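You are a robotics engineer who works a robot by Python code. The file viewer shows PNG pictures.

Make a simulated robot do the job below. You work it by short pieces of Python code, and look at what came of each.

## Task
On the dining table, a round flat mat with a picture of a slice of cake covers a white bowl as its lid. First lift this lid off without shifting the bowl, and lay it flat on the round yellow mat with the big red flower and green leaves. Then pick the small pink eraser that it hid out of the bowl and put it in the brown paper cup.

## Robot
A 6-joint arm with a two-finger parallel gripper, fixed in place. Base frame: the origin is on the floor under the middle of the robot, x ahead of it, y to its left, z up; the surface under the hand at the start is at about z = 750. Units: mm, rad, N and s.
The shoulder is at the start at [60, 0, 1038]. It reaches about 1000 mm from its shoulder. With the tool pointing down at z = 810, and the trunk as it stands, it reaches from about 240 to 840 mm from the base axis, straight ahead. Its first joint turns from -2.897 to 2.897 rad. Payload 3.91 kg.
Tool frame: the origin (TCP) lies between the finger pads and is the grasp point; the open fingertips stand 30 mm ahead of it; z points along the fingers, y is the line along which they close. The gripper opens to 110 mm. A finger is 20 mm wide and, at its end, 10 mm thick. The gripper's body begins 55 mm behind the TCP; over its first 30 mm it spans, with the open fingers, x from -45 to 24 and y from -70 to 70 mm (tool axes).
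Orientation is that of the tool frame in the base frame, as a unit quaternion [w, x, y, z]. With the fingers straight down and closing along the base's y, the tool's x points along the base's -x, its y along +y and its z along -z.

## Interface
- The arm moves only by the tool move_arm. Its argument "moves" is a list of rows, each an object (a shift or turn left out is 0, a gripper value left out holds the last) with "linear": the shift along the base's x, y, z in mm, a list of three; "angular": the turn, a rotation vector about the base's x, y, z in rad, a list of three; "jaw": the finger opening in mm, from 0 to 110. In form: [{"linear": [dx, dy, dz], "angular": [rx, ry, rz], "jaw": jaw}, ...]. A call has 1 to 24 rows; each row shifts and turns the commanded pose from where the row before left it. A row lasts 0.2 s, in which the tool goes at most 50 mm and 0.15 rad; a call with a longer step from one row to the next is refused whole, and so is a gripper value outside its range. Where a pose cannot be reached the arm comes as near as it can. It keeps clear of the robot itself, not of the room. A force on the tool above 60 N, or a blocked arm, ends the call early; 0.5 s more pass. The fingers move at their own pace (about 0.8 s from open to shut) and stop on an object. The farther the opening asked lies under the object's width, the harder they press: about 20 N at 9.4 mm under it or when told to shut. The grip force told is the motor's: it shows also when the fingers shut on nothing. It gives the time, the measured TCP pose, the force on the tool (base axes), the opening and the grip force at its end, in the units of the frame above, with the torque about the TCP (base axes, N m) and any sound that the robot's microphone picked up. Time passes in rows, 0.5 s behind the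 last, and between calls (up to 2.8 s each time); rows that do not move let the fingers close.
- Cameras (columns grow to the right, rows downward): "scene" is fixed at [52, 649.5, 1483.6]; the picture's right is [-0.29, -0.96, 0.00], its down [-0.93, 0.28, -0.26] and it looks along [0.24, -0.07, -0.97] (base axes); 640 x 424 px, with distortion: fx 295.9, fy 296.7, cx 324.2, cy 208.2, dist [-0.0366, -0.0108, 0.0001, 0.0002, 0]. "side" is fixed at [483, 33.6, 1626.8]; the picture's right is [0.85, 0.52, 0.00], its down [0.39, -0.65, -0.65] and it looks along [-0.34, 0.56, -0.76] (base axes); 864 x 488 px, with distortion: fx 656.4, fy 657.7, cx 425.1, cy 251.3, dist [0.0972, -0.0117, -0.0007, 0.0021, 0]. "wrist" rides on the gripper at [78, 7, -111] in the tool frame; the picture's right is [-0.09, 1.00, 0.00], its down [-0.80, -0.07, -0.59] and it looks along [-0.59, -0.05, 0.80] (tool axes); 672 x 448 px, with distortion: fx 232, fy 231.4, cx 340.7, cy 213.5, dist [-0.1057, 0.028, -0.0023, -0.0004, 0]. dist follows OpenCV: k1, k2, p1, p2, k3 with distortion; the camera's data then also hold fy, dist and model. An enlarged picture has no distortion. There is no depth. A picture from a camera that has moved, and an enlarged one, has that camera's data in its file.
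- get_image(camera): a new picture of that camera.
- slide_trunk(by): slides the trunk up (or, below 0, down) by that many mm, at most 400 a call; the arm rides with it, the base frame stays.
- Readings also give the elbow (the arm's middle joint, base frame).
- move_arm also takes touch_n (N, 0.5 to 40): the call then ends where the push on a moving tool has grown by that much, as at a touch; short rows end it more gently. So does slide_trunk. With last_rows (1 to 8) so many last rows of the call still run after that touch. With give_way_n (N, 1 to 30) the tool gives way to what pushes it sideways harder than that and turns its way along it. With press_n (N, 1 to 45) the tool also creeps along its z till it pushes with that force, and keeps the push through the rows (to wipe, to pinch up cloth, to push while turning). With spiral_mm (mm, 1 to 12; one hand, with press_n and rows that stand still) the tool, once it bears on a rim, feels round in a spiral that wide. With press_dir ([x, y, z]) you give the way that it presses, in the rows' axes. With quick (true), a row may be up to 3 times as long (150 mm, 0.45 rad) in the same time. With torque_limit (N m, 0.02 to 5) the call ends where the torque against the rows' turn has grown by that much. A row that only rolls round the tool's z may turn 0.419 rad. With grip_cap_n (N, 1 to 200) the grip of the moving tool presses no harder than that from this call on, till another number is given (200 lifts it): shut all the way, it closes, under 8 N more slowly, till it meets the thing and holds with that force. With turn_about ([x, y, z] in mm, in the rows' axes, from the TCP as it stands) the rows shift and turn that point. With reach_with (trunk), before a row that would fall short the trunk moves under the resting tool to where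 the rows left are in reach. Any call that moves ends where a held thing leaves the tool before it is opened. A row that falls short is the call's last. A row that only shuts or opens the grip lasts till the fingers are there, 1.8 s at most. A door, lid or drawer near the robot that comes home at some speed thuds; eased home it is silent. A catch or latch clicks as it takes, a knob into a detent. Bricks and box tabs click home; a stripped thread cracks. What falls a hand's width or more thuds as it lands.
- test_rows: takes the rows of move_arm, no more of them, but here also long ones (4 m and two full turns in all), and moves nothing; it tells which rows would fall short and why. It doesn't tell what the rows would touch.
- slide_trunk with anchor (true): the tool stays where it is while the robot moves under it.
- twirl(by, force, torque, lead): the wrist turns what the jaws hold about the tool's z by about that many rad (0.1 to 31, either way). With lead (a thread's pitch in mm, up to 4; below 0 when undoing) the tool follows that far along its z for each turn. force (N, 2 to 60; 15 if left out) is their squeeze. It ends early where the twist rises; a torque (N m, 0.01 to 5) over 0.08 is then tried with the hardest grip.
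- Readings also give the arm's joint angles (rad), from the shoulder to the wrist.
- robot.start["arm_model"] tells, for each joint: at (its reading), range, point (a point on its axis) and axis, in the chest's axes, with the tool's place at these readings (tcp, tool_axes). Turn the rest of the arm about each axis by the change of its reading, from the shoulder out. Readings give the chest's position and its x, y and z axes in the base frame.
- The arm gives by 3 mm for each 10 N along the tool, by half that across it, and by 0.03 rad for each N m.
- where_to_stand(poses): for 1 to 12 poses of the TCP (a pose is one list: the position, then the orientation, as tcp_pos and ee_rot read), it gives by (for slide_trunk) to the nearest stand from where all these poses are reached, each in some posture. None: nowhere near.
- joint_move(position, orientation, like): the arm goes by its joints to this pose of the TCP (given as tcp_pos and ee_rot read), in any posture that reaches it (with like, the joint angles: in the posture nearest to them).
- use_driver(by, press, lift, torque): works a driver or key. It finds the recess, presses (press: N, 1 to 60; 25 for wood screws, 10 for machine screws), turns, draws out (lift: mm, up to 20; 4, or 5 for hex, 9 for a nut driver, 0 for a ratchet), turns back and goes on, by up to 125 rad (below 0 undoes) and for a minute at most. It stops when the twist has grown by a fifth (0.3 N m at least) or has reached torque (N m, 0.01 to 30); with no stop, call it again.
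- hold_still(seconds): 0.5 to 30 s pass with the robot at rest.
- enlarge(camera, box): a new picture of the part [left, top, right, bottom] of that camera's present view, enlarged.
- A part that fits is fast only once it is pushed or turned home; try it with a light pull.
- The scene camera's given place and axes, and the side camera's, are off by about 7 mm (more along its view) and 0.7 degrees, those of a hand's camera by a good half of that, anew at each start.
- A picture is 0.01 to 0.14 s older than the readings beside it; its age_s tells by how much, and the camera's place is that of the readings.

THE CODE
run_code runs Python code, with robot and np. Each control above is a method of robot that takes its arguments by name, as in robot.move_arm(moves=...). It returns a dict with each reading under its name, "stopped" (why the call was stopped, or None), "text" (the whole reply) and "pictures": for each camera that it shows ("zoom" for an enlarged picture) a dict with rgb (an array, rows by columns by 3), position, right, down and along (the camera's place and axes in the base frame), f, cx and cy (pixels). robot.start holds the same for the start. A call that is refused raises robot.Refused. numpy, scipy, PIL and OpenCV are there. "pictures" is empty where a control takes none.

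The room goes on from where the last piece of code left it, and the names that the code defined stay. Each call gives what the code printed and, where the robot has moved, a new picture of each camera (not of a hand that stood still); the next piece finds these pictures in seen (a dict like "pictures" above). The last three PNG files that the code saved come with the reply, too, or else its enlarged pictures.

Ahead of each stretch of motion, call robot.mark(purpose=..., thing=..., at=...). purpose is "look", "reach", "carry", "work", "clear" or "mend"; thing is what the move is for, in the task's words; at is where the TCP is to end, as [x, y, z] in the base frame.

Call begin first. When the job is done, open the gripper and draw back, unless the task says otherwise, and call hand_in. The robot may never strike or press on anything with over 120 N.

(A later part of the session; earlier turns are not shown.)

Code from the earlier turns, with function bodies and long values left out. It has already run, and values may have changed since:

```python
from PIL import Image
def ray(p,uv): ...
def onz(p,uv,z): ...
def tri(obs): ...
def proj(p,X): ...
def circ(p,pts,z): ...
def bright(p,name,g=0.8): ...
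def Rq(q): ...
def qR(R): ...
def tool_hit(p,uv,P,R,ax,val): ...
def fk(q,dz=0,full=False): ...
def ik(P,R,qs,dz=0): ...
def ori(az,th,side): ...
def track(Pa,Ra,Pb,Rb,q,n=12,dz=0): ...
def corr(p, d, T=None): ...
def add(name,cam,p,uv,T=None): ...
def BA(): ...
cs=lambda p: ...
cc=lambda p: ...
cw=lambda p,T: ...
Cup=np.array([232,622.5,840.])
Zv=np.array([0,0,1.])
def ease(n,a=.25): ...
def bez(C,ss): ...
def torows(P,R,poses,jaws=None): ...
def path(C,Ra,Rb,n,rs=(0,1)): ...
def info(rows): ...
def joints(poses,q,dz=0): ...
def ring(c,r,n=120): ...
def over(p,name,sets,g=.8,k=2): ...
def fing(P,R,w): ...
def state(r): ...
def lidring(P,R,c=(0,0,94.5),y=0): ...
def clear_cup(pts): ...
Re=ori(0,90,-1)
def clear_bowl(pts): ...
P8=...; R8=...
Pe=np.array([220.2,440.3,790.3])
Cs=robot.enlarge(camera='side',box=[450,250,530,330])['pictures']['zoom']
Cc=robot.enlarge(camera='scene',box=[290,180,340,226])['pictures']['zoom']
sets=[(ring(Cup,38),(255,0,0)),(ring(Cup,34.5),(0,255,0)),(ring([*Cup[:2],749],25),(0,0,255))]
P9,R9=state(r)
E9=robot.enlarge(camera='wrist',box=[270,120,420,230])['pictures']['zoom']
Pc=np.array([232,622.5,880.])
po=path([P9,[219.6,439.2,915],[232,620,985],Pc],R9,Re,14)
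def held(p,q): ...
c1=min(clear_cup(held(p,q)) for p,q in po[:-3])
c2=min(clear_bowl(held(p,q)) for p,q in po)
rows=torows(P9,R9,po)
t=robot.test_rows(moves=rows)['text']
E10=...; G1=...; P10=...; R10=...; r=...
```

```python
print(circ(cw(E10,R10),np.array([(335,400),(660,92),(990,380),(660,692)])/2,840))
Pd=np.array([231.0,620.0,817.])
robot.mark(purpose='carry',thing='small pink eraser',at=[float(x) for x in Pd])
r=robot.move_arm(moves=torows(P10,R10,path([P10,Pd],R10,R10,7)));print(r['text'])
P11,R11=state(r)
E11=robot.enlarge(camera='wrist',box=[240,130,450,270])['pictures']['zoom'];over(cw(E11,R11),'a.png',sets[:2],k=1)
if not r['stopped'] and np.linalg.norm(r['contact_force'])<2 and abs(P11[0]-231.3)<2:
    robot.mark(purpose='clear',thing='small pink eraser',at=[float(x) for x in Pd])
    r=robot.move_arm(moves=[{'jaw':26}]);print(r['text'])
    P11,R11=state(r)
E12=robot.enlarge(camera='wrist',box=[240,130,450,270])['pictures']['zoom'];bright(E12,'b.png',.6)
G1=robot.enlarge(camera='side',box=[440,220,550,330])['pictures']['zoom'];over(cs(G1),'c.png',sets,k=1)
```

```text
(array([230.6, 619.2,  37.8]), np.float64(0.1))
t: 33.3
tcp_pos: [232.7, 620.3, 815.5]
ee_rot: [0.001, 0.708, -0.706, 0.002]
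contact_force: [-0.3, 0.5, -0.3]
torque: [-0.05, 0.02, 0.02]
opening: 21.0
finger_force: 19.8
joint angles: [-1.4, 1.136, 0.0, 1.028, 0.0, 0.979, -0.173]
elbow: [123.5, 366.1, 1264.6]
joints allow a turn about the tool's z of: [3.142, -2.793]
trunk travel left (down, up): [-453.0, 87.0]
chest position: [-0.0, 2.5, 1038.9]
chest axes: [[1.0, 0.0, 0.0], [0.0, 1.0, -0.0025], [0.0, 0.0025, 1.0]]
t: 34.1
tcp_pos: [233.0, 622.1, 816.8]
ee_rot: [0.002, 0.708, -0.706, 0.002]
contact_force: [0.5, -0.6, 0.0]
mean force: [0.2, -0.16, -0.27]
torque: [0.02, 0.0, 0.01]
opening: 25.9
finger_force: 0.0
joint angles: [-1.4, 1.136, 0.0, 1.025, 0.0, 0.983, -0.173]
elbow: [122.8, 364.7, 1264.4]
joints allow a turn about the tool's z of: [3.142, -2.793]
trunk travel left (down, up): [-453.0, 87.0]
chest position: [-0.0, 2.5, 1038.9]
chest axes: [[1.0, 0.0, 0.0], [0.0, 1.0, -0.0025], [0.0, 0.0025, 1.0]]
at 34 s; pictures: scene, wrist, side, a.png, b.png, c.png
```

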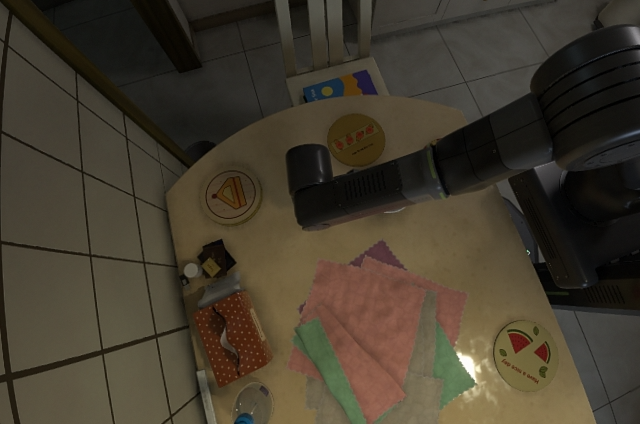

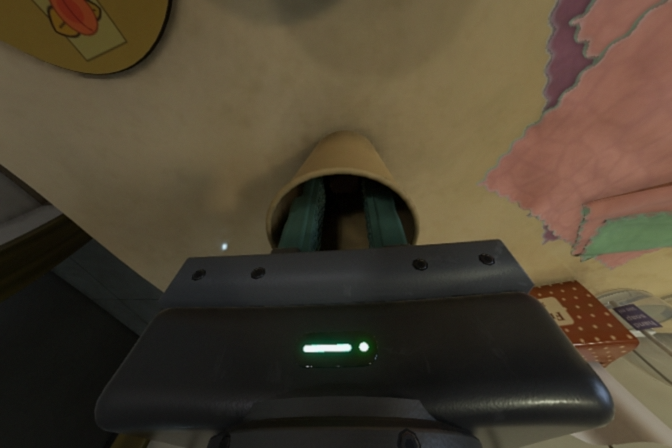

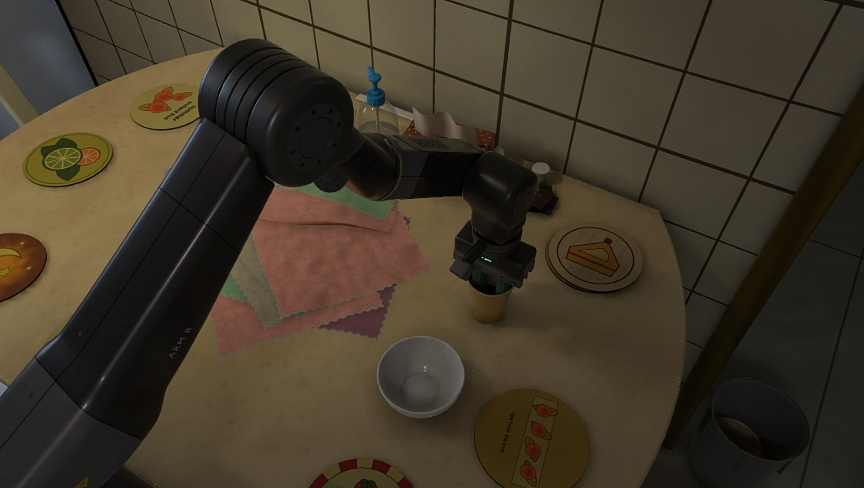

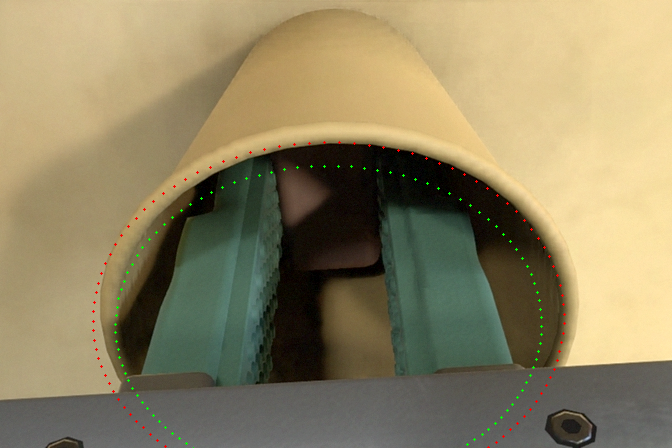

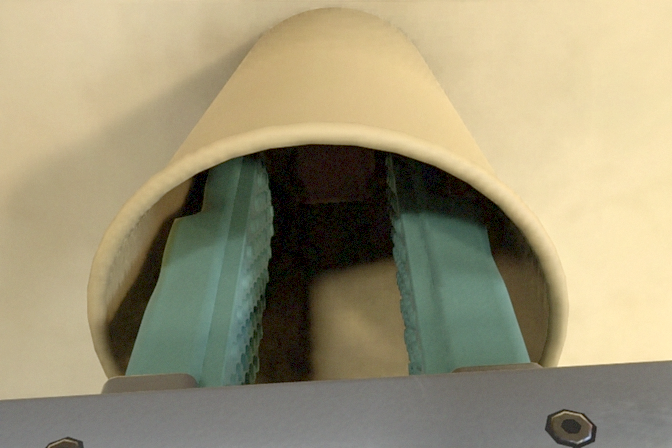

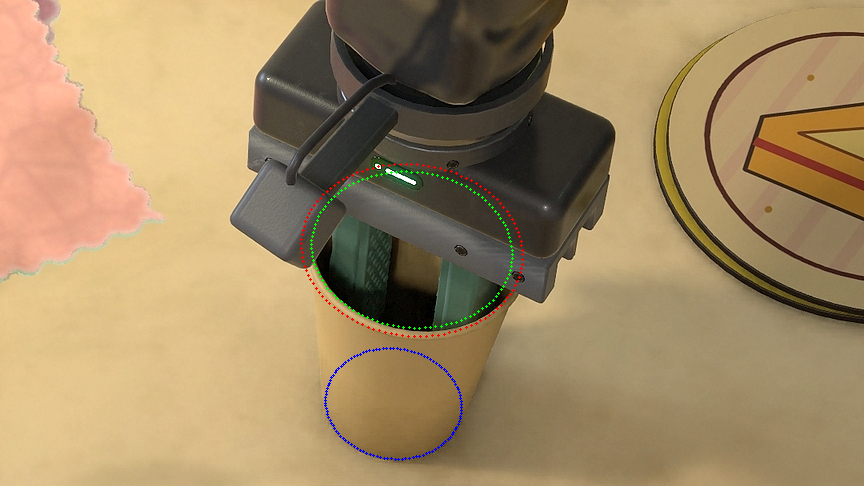

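```python
offs=[(0,0,5),(0,0,17),(0,0,36),(0,0,60),(0,-3,86),(-3,-16,112),(-8,-40,134),(-14,-70,150),(-20,-98,160),(-24,-116,165),(-25,-122,166)]
po=[(P11+np.array(o,float),R11) for o in offs];jw=[None]*5+[45,65,85,100,110,110]
robot.mark(purpose='clear',thing='brown paper cup',at=[float(x) for x in po[-1][0]])
r=robot.move_arm(moves=torows(P11,R11,po,jw));print(r['text'])
Cc=robot.enlarge(camera='scene',box=[290,180,340,226])['pictures']['zoom'];over(cc(Cc),'a.png',sets[:1],g=.5,k=1)
G1=robot.enlarge(camera='side',box=[360,140,660,425])['pictures']['zoom'];over(cs(G1),'b.png',sets[:1]+[(ring([220.5,440.6,807],62.6),(255,0,0))],k=2)
G2=robot.enlarge(camera='scene',box=[175,155,285,300])['pictures']['zoom'];bright(G2,'c.png')
```

```text
t: 37.5
tcp_pos: [206.9, 500.4, 980.9]
ee_rot: [0.004, 0.707, -0.707, -0.002]
contact_force: [-0.1, 0.5, 0.6]
torque: [0.0, 0.01, -0.01]
opening: 30.2
finger_force: 0.0
joint angles: [-1.405, 0.667, 0.0, 1.414, 0.009, 1.065, -0.171]
elbow: [98.7, 223.0, 1405.3]
joints allow a turn about the tool's z of: [3.142, -2.793]
trunk travel left (down, up): [-453.0, 87.0]
chest position: [1.4, 1.5, 1038.5]
chest axes: [[1.0, 0.0, 0.0001], [0.0, 1.0, -0.0018], [-0.0001, 0.0018, 1.0]]
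at 39 s; pictures: scene, wrist, side, a.png, b.png, c.png
```

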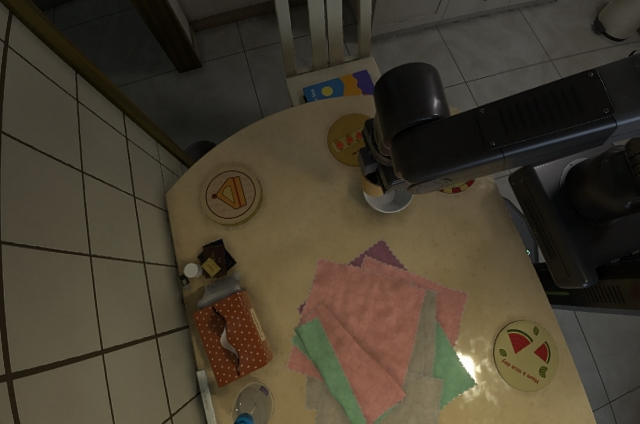

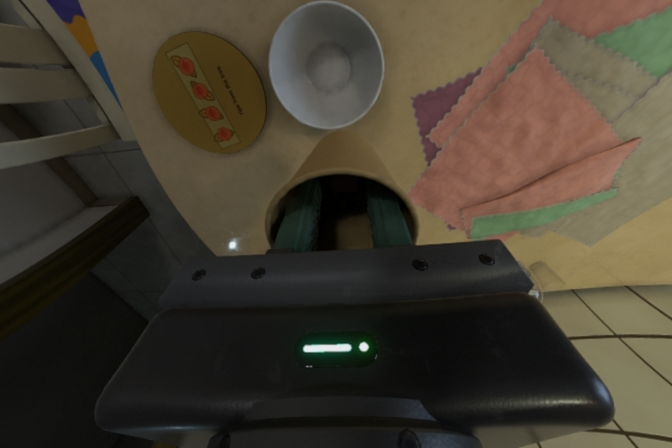

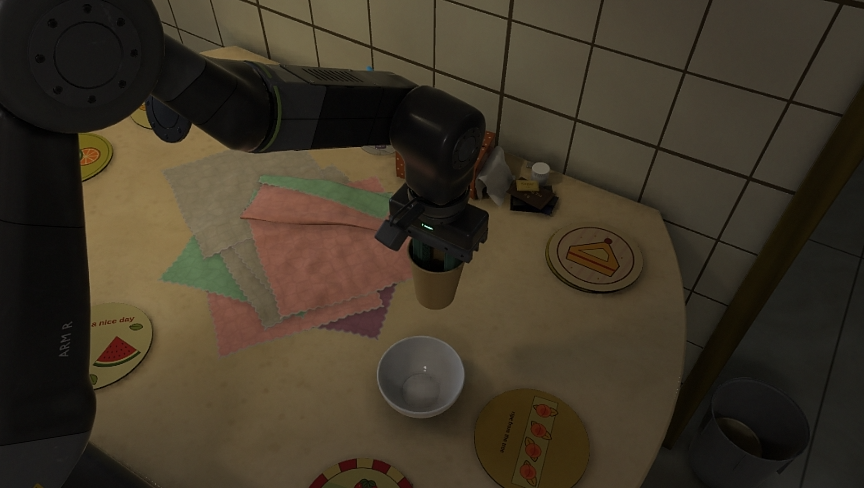

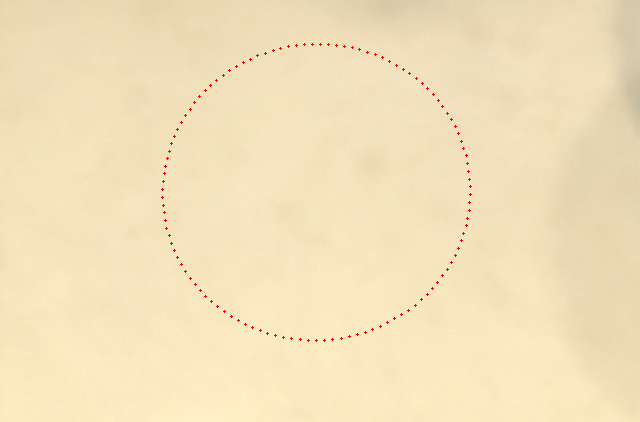

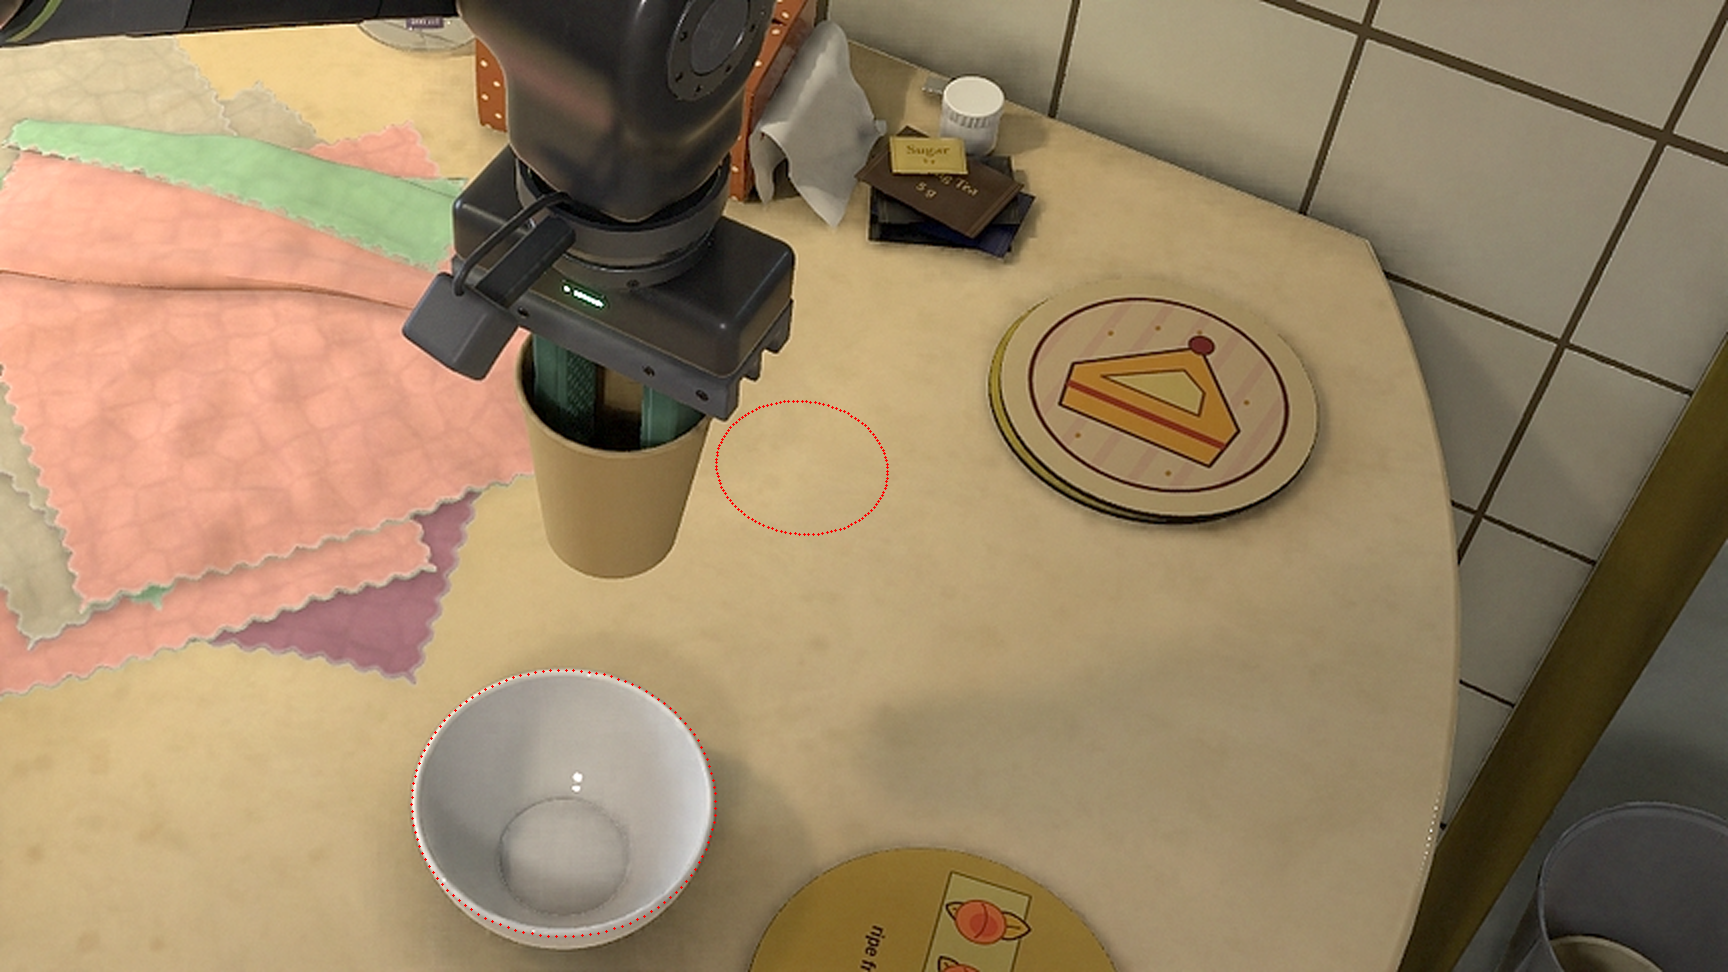

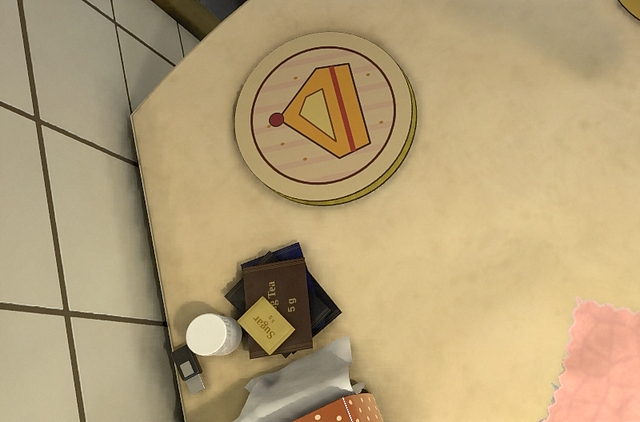

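```python
P12,R12=state(r)
E13=robot.enlarge(camera='wrist',box=[240,130,450,270])['pictures']['zoom']
a=np.concatenate([E12['rgb'],E13['rgb']],1).astype(float)/255
Image.fromarray((np.clip(a/np.percentile(a,99.7),0,1)**.5*255).astype('uint8')).save('a.png')
G1=robot.enlarge(camera='side',box=[380,210,495,320])['pictures']['zoom']
dd=P12-P11
over(cs(G1),'b.png',[(X_+dd,c) for X_,c in sets],k=1)
print(dd,np.degrees((R12*R11.inv()).as_rotvec()))
```

```text
[ -26.1 -121.7  164.1] [ 0.16139183  0.48600948 -0.16345507]
at 42 s; pictures: a.png, b.png
```

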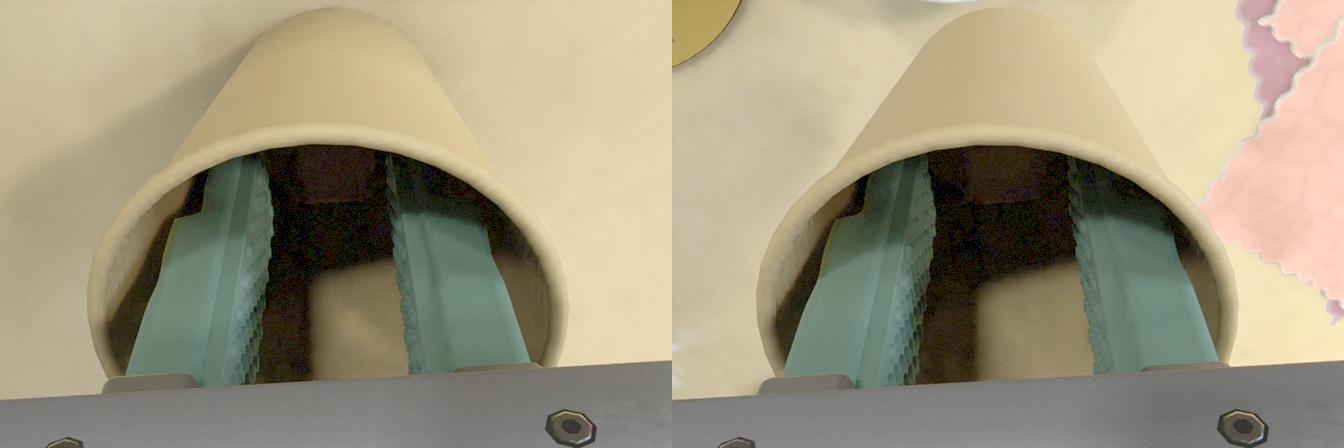

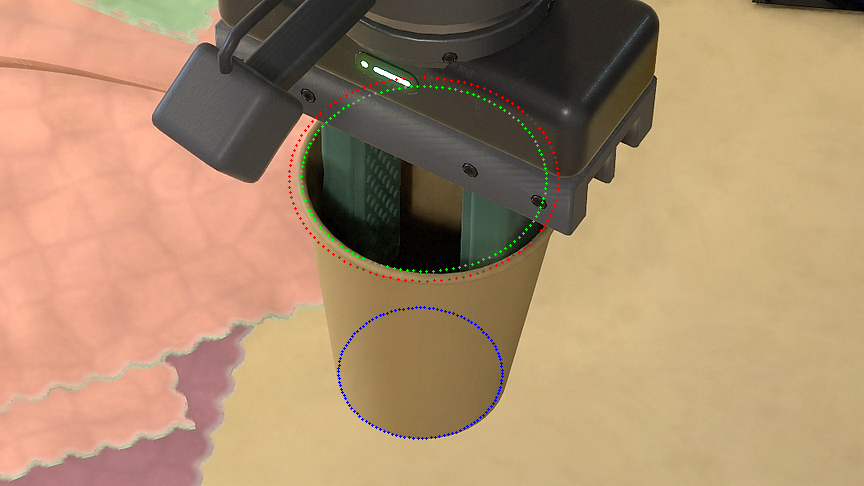

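```python
Pb=np.array([232.5,621.5,816.3])
po=path([P12,[230,615,975],[232.5,621.5,900],Pb+Zv*5],R12,R11,13)
rows=torows(P12,R12,po);print(info(rows),min(clear_bowl(ring(p-Zv*68,26)) for p,q in po))
robot.mark(purpose='mend',thing='brown paper cup',at=[float(x) for x in Pb])
r=robot.move_arm(moves=rows);print(r['text'])
P13,R13=state(r)
if not r['stopped']:
    dz=float(Pb[2]-P13[2])
    r=robot.move_arm(moves=[{'linear':[0,0,dz/4]}]*4,touch_n=2.5);print(r['text'])
    P13,R13=state(r)
E13=robot.enlarge(camera='wrist',box=[240,130,450,270])['pictures']['zoom'];bright(E13,'a.png',.6)
G1=robot.enlarge(camera='side',box=[440,220,550,330])['pictures']['zoom'];over(cs(G1),'b.png',sets,k=1)
```

```text
(np.float64(23.9), np.float64(0.001)) 90.94650145016837
t: 45.9
tcp_pos: [233.5, 620.4, 821.4]
ee_rot: [0.0, 0.708, -0.706, 0.003]
contact_force: [0.1, 0.7, -0.4]
torque: [-0.03, 0.0, 0.01]
opening: 30.2
finger_force: 0.0
joint angles: [-1.4, 1.126, 0.0, 1.031, -0.003, 0.986, -0.171]
elbow: [120.6, 360.9, 1270.0]
joints allow a turn about the tool's z of: [3.142, -2.793]
trunk travel left (down, up): [-453.0, 87.0]
chest position: [0.0, 2.6, 1038.3]
chest axes: [[1.0, 0.0, 0.0], [0.0, 1.0, -0.0025], [0.0, 0.0025, 1.0]]
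t: 47.5
tcp_pos: [232.8, 621.6, 816.2]
ee_rot: [0.0, 0.708, -0.706, 0.003]
contact_force: [0.0, 0.3, -0.7]
torque: [0.02, 0.01, 0.0]
opening: 30.2
finger_force: 0.1
joint angles: [-1.401, 1.134, 0.0, 1.03, -0.007, 0.981, -0.169]
elbow: [120.7, 364.2, 1267.3]
joints allow a turn about the tool's z of: [3.142, -2.793]
trunk travel left (down, up): [-453.0, 87.0]
chest position: [-0.1, 2.5, 1038.3]
chest axes: [[1.0, 0.0, 0.0001], [0.0, 1.0, -0.0024], [-0.0001, 0.0024, 1.0]]
at 48 s; pictures: scene, wrist, side, a.png, b.png
```

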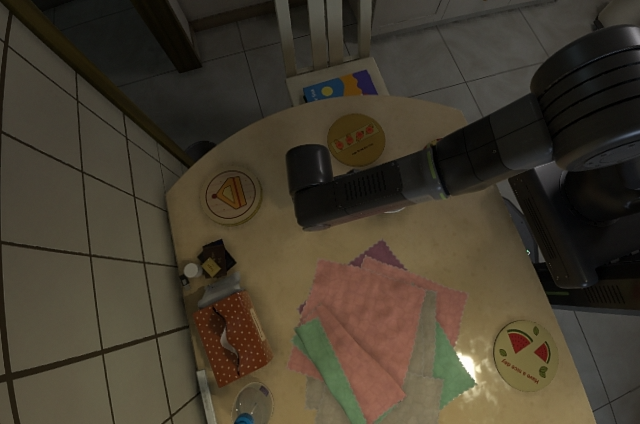

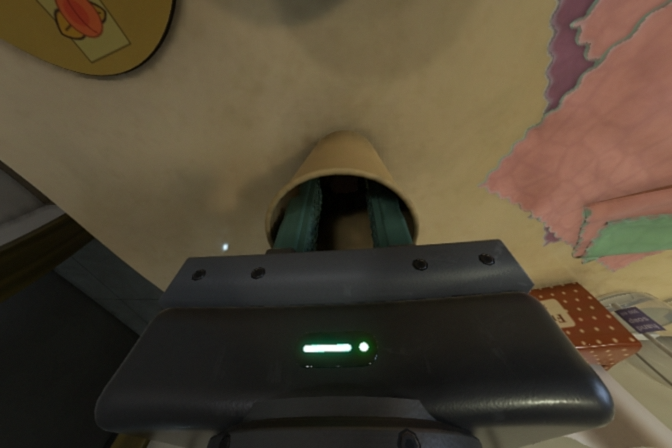

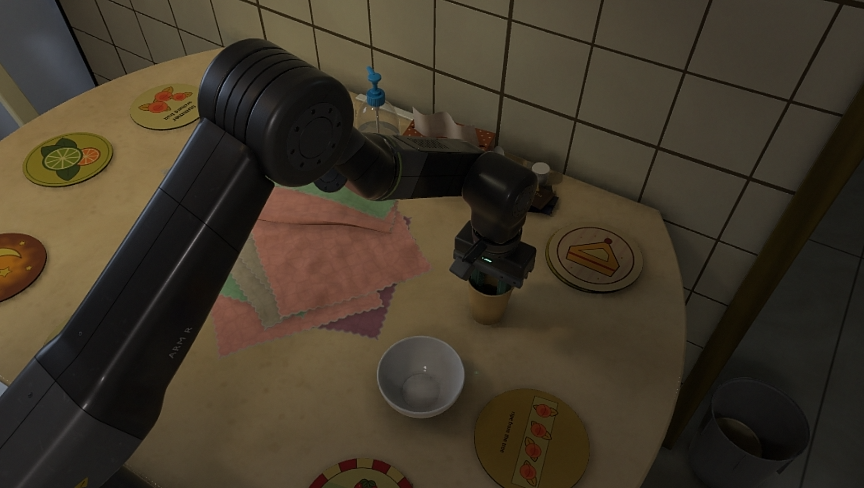

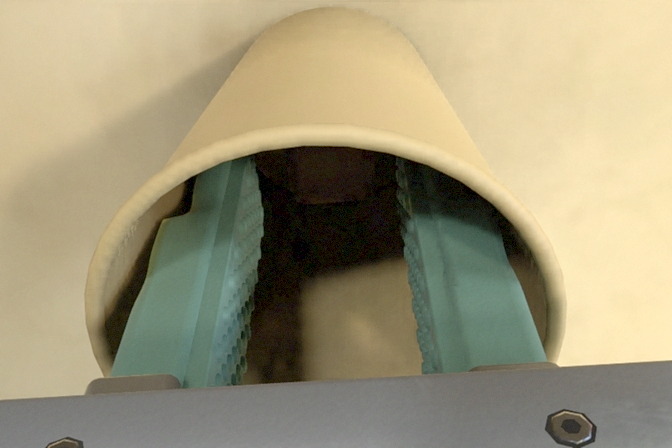

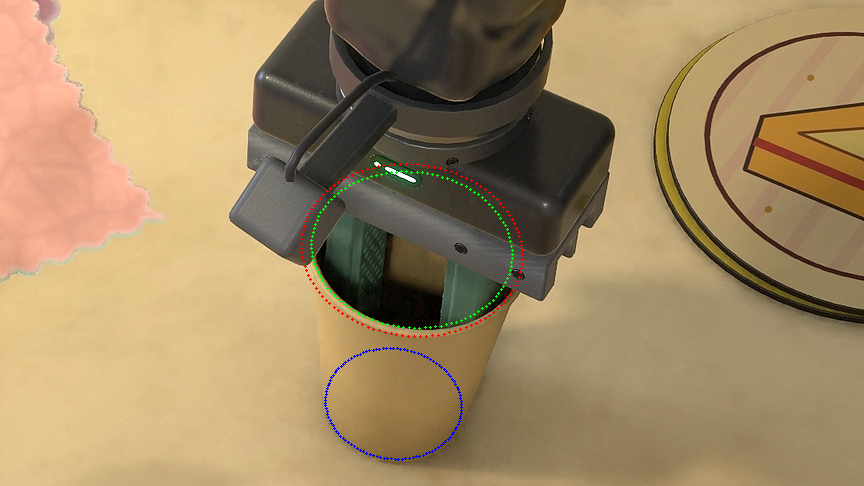

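```python
Pu=P13+Zv*78
robot.mark(purpose='clear',thing='brown paper cup',at=[float(x) for x in Pu])
r=robot.move_arm(moves=[{'jaw':14}]);print(r['text'])
if r['opening']<17 and r['finger_force']<3:
    P13,R13=state(r)
    r=robot.move_arm(moves=torows(P13,R13,path([P13,P13+Zv*78],R13,R13,7)));print(r['text'])
P14,R14=state(r)
E13=robot.enlarge(camera='wrist',box=[260,100,430,230])['pictures']['zoom'];bright(E13,'a.png',.5)
G1=robot.enlarge(camera='side',box=[440,220,550,330])['pictures']['zoom'];over(cs(G1),'b.png',sets,k=1)
```

```text
t: 49.6
tcp_pos: [233.0, 621.8, 816.2]
ee_rot: [0.0, 0.708, -0.706, 0.005]
contact_force: [-0.7, 0.8, 0.2]
mean force: [-0.23, -0.12, -0.17]
torque: [-0.02, 0.01, 0.0]
opening: 14.0
finger_force: 0.1
joint angles: [-1.401, 1.134, 0.0, 1.028, -0.009, 0.983, -0.168]
elbow: [120.7, 364.2, 1267.3]
joints allow a turn about the tool's z of: [3.142, -2.793]
trunk travel left (down, up): [-453.0, 87.0]
chest position: [0.0, 2.5, 1038.3]
chest axes: [[1.0, 0.0, 0.0], [0.0, 1.0, -0.0025], [0.0, 0.0025, 1.0]]
t: 51.4
tcp_pos: [233.0, 622.1, 894.7]
ee_rot: [0.0, 0.708, -0.706, 0.005]
contact_force: [0.0, 0.5, -1.5]
torque: [-0.03, 0.05, -0.04]
opening: 14.0
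finger_force: 0.0
joint angles: [-1.403, 1.021, 0.0, 1.011, -0.009, 1.114, -0.168]
elbow: [117.4, 335.2, 1306.0]
joints allow a turn about the tool's z of: [3.142, -2.793]
trunk travel left (down, up): [-453.0, 87.0]
chest position: [0.0, 2.5, 1038.3]
chest axes: [[1.0, 0.0, 0.0], [0.0, 1.0, -0.0024], [0.0, 0.0024, 1.0]]
at 51 s; pictures: scene, wrist, side, a.png, b.png
```

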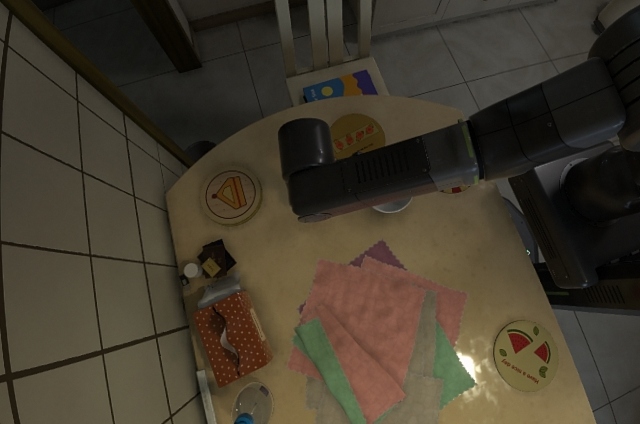

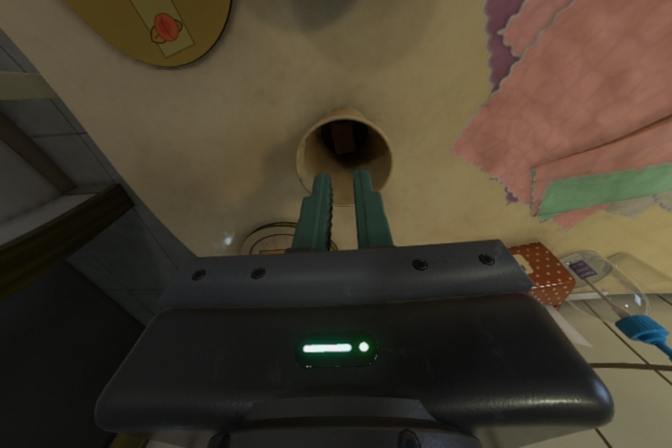

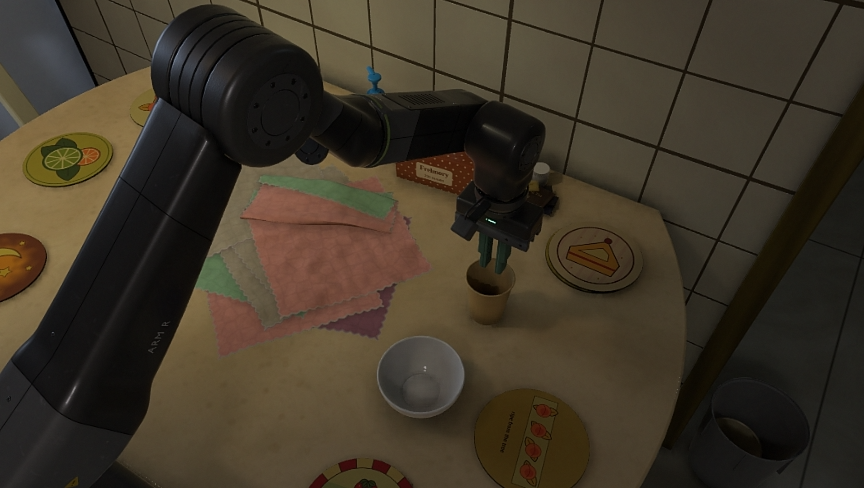

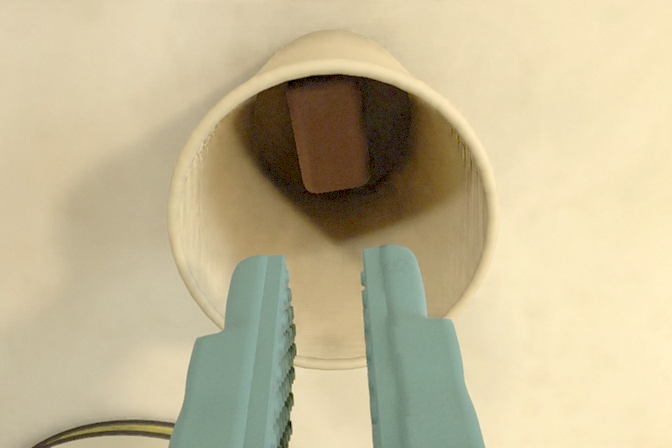

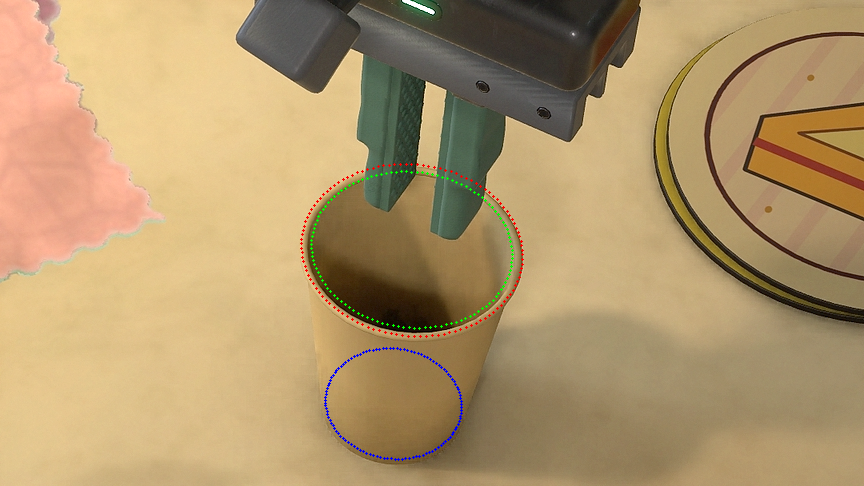

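```python
Pend=np.array([208,500,985.])
po=path([P14,P14+[0,-15,75],Pend],R14,R14,8);jw=[None,30,50,70,90,110,110,110]
robot.mark(purpose='clear',thing='brown paper cup',at=[float(x) for x in Pend])
r=robot.move_arm(moves=torows(P14,R14,po,jw));print(r['text'])
Cc=robot.enlarge(camera='scene',box=[290,180,340,226])['pictures']['zoom'];over(cc(Cc),'a.png',sets[:1],g=.5,k=1)
G1=robot.enlarge(camera='side',box=[360,140,660,425])['pictures']['zoom'];over(cs(G1),'b.png',sets[:1]+[(ring([220.5,440.6,807],62.6),(255,0,0))],k=2)
```

```text
t: 53.3
tcp_pos: [207.1, 499.6, 985.7]
ee_rot: [-0.001, 0.708, -0.706, 0.005]
contact_force: [-0.3, 0.3, -0.7]
torque: [-0.01, -0.06, 0.0]
opening: 110.0
finger_force: 0.0
joint angles: [-1.414, 0.658, 0.0, 1.419, -0.01, 1.065, -0.155]
elbow: [93.5, 223.4, 1408.9]
joints allow a turn about the tool's z of: [3.142, -2.793]
trunk travel left (down, up): [-453.0, 87.0]
chest position: [-0.1, 1.1, 1038.3]
chest axes: [[1.0, 0.0, 0.0002], [0.0, 1.0, -0.0016], [-0.0002, 0.0016, 1.0]]
at 53 s; pictures: scene, wrist, side, a.png, b.png
```

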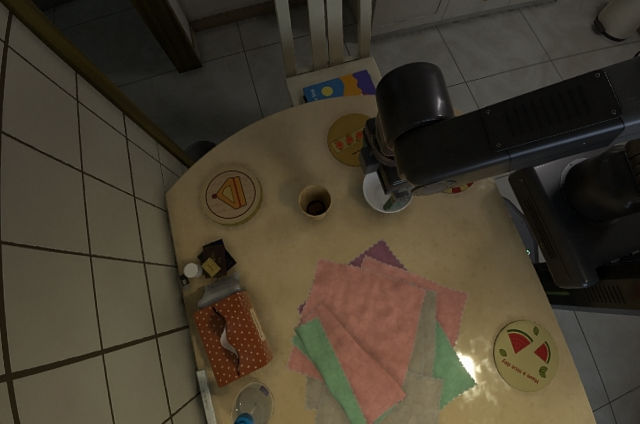

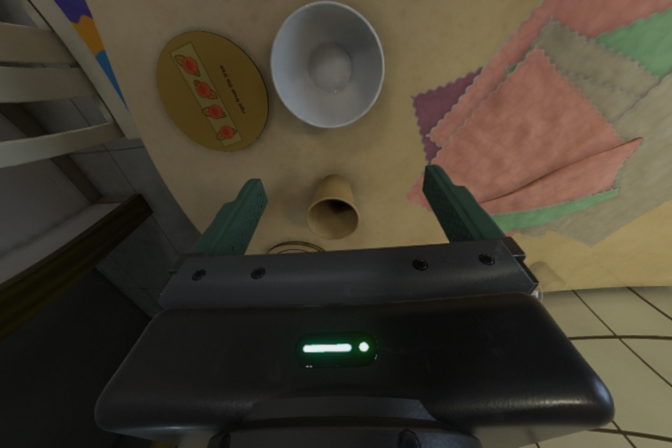

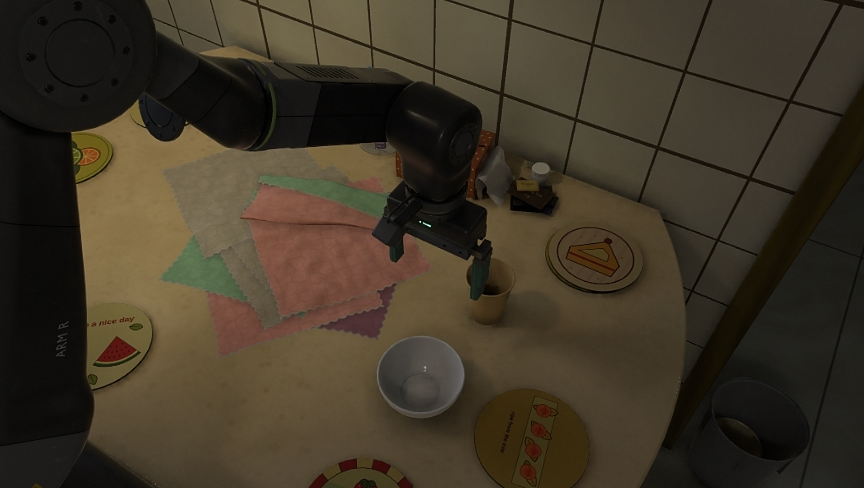

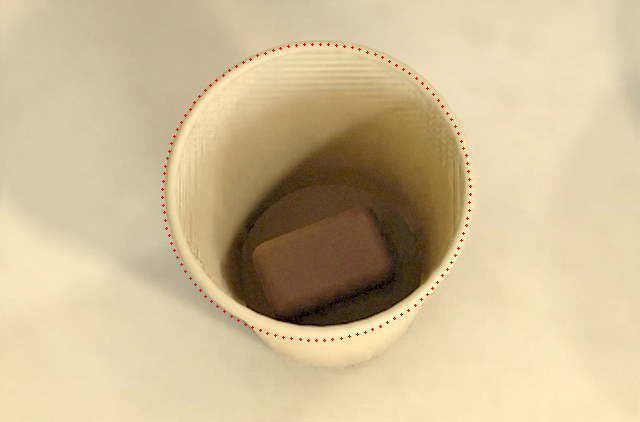

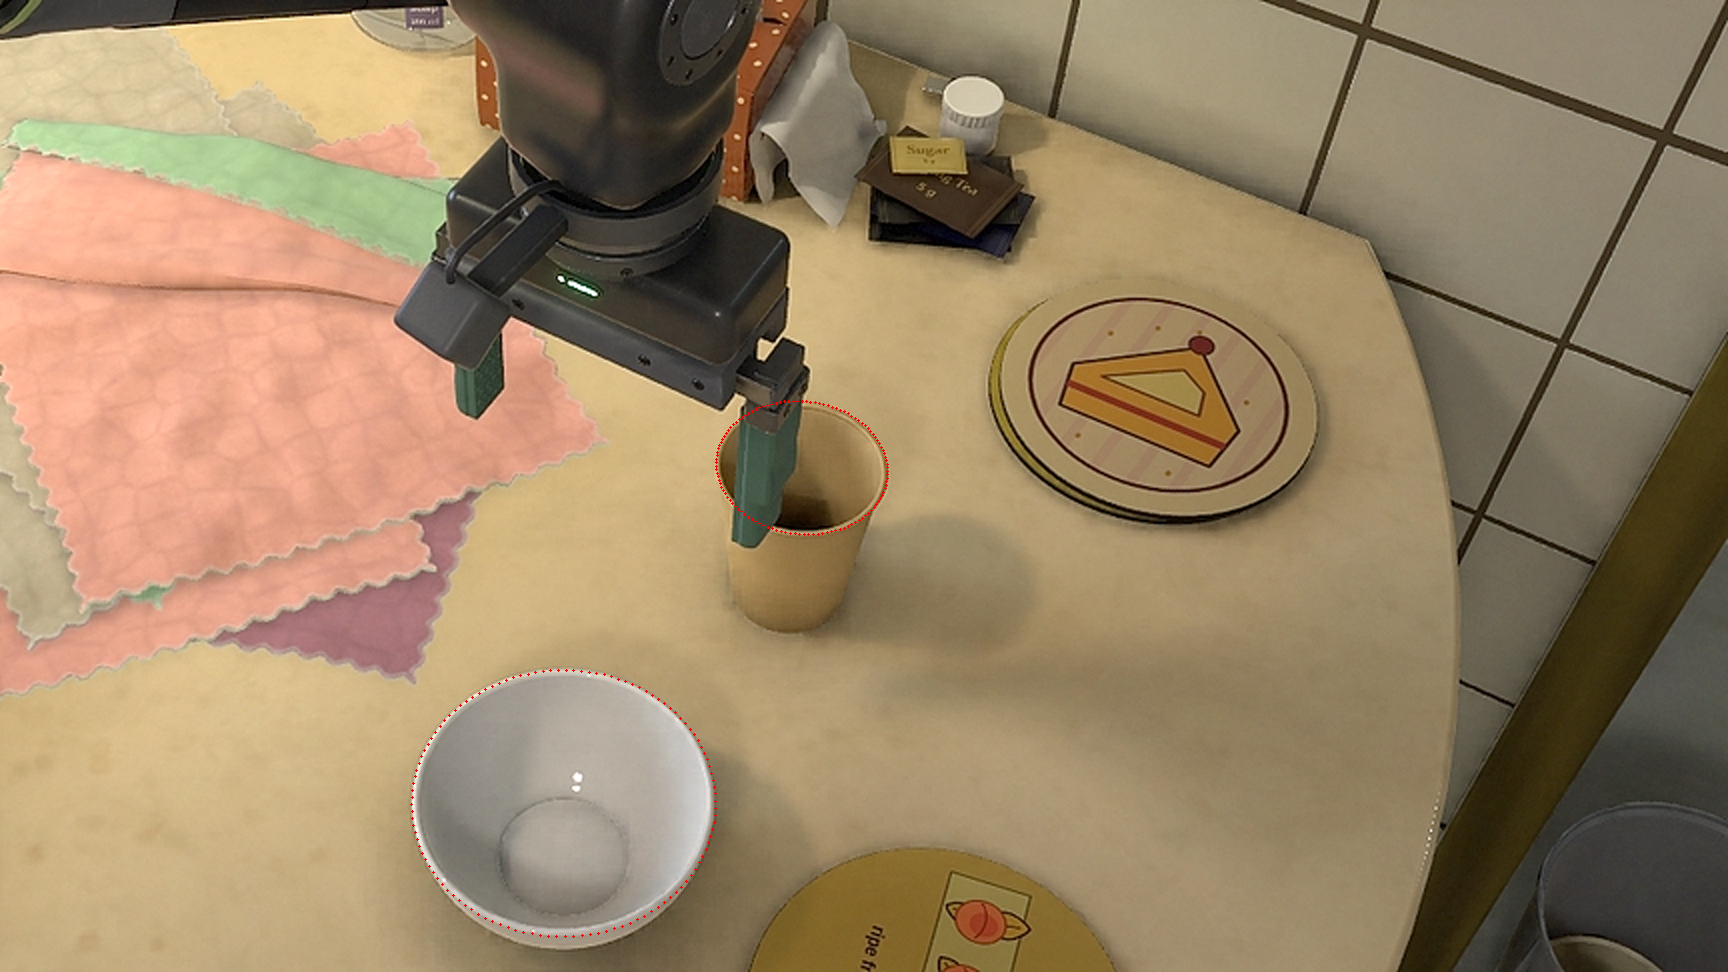

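Request:
hand_in()

```text
Handed in.
```

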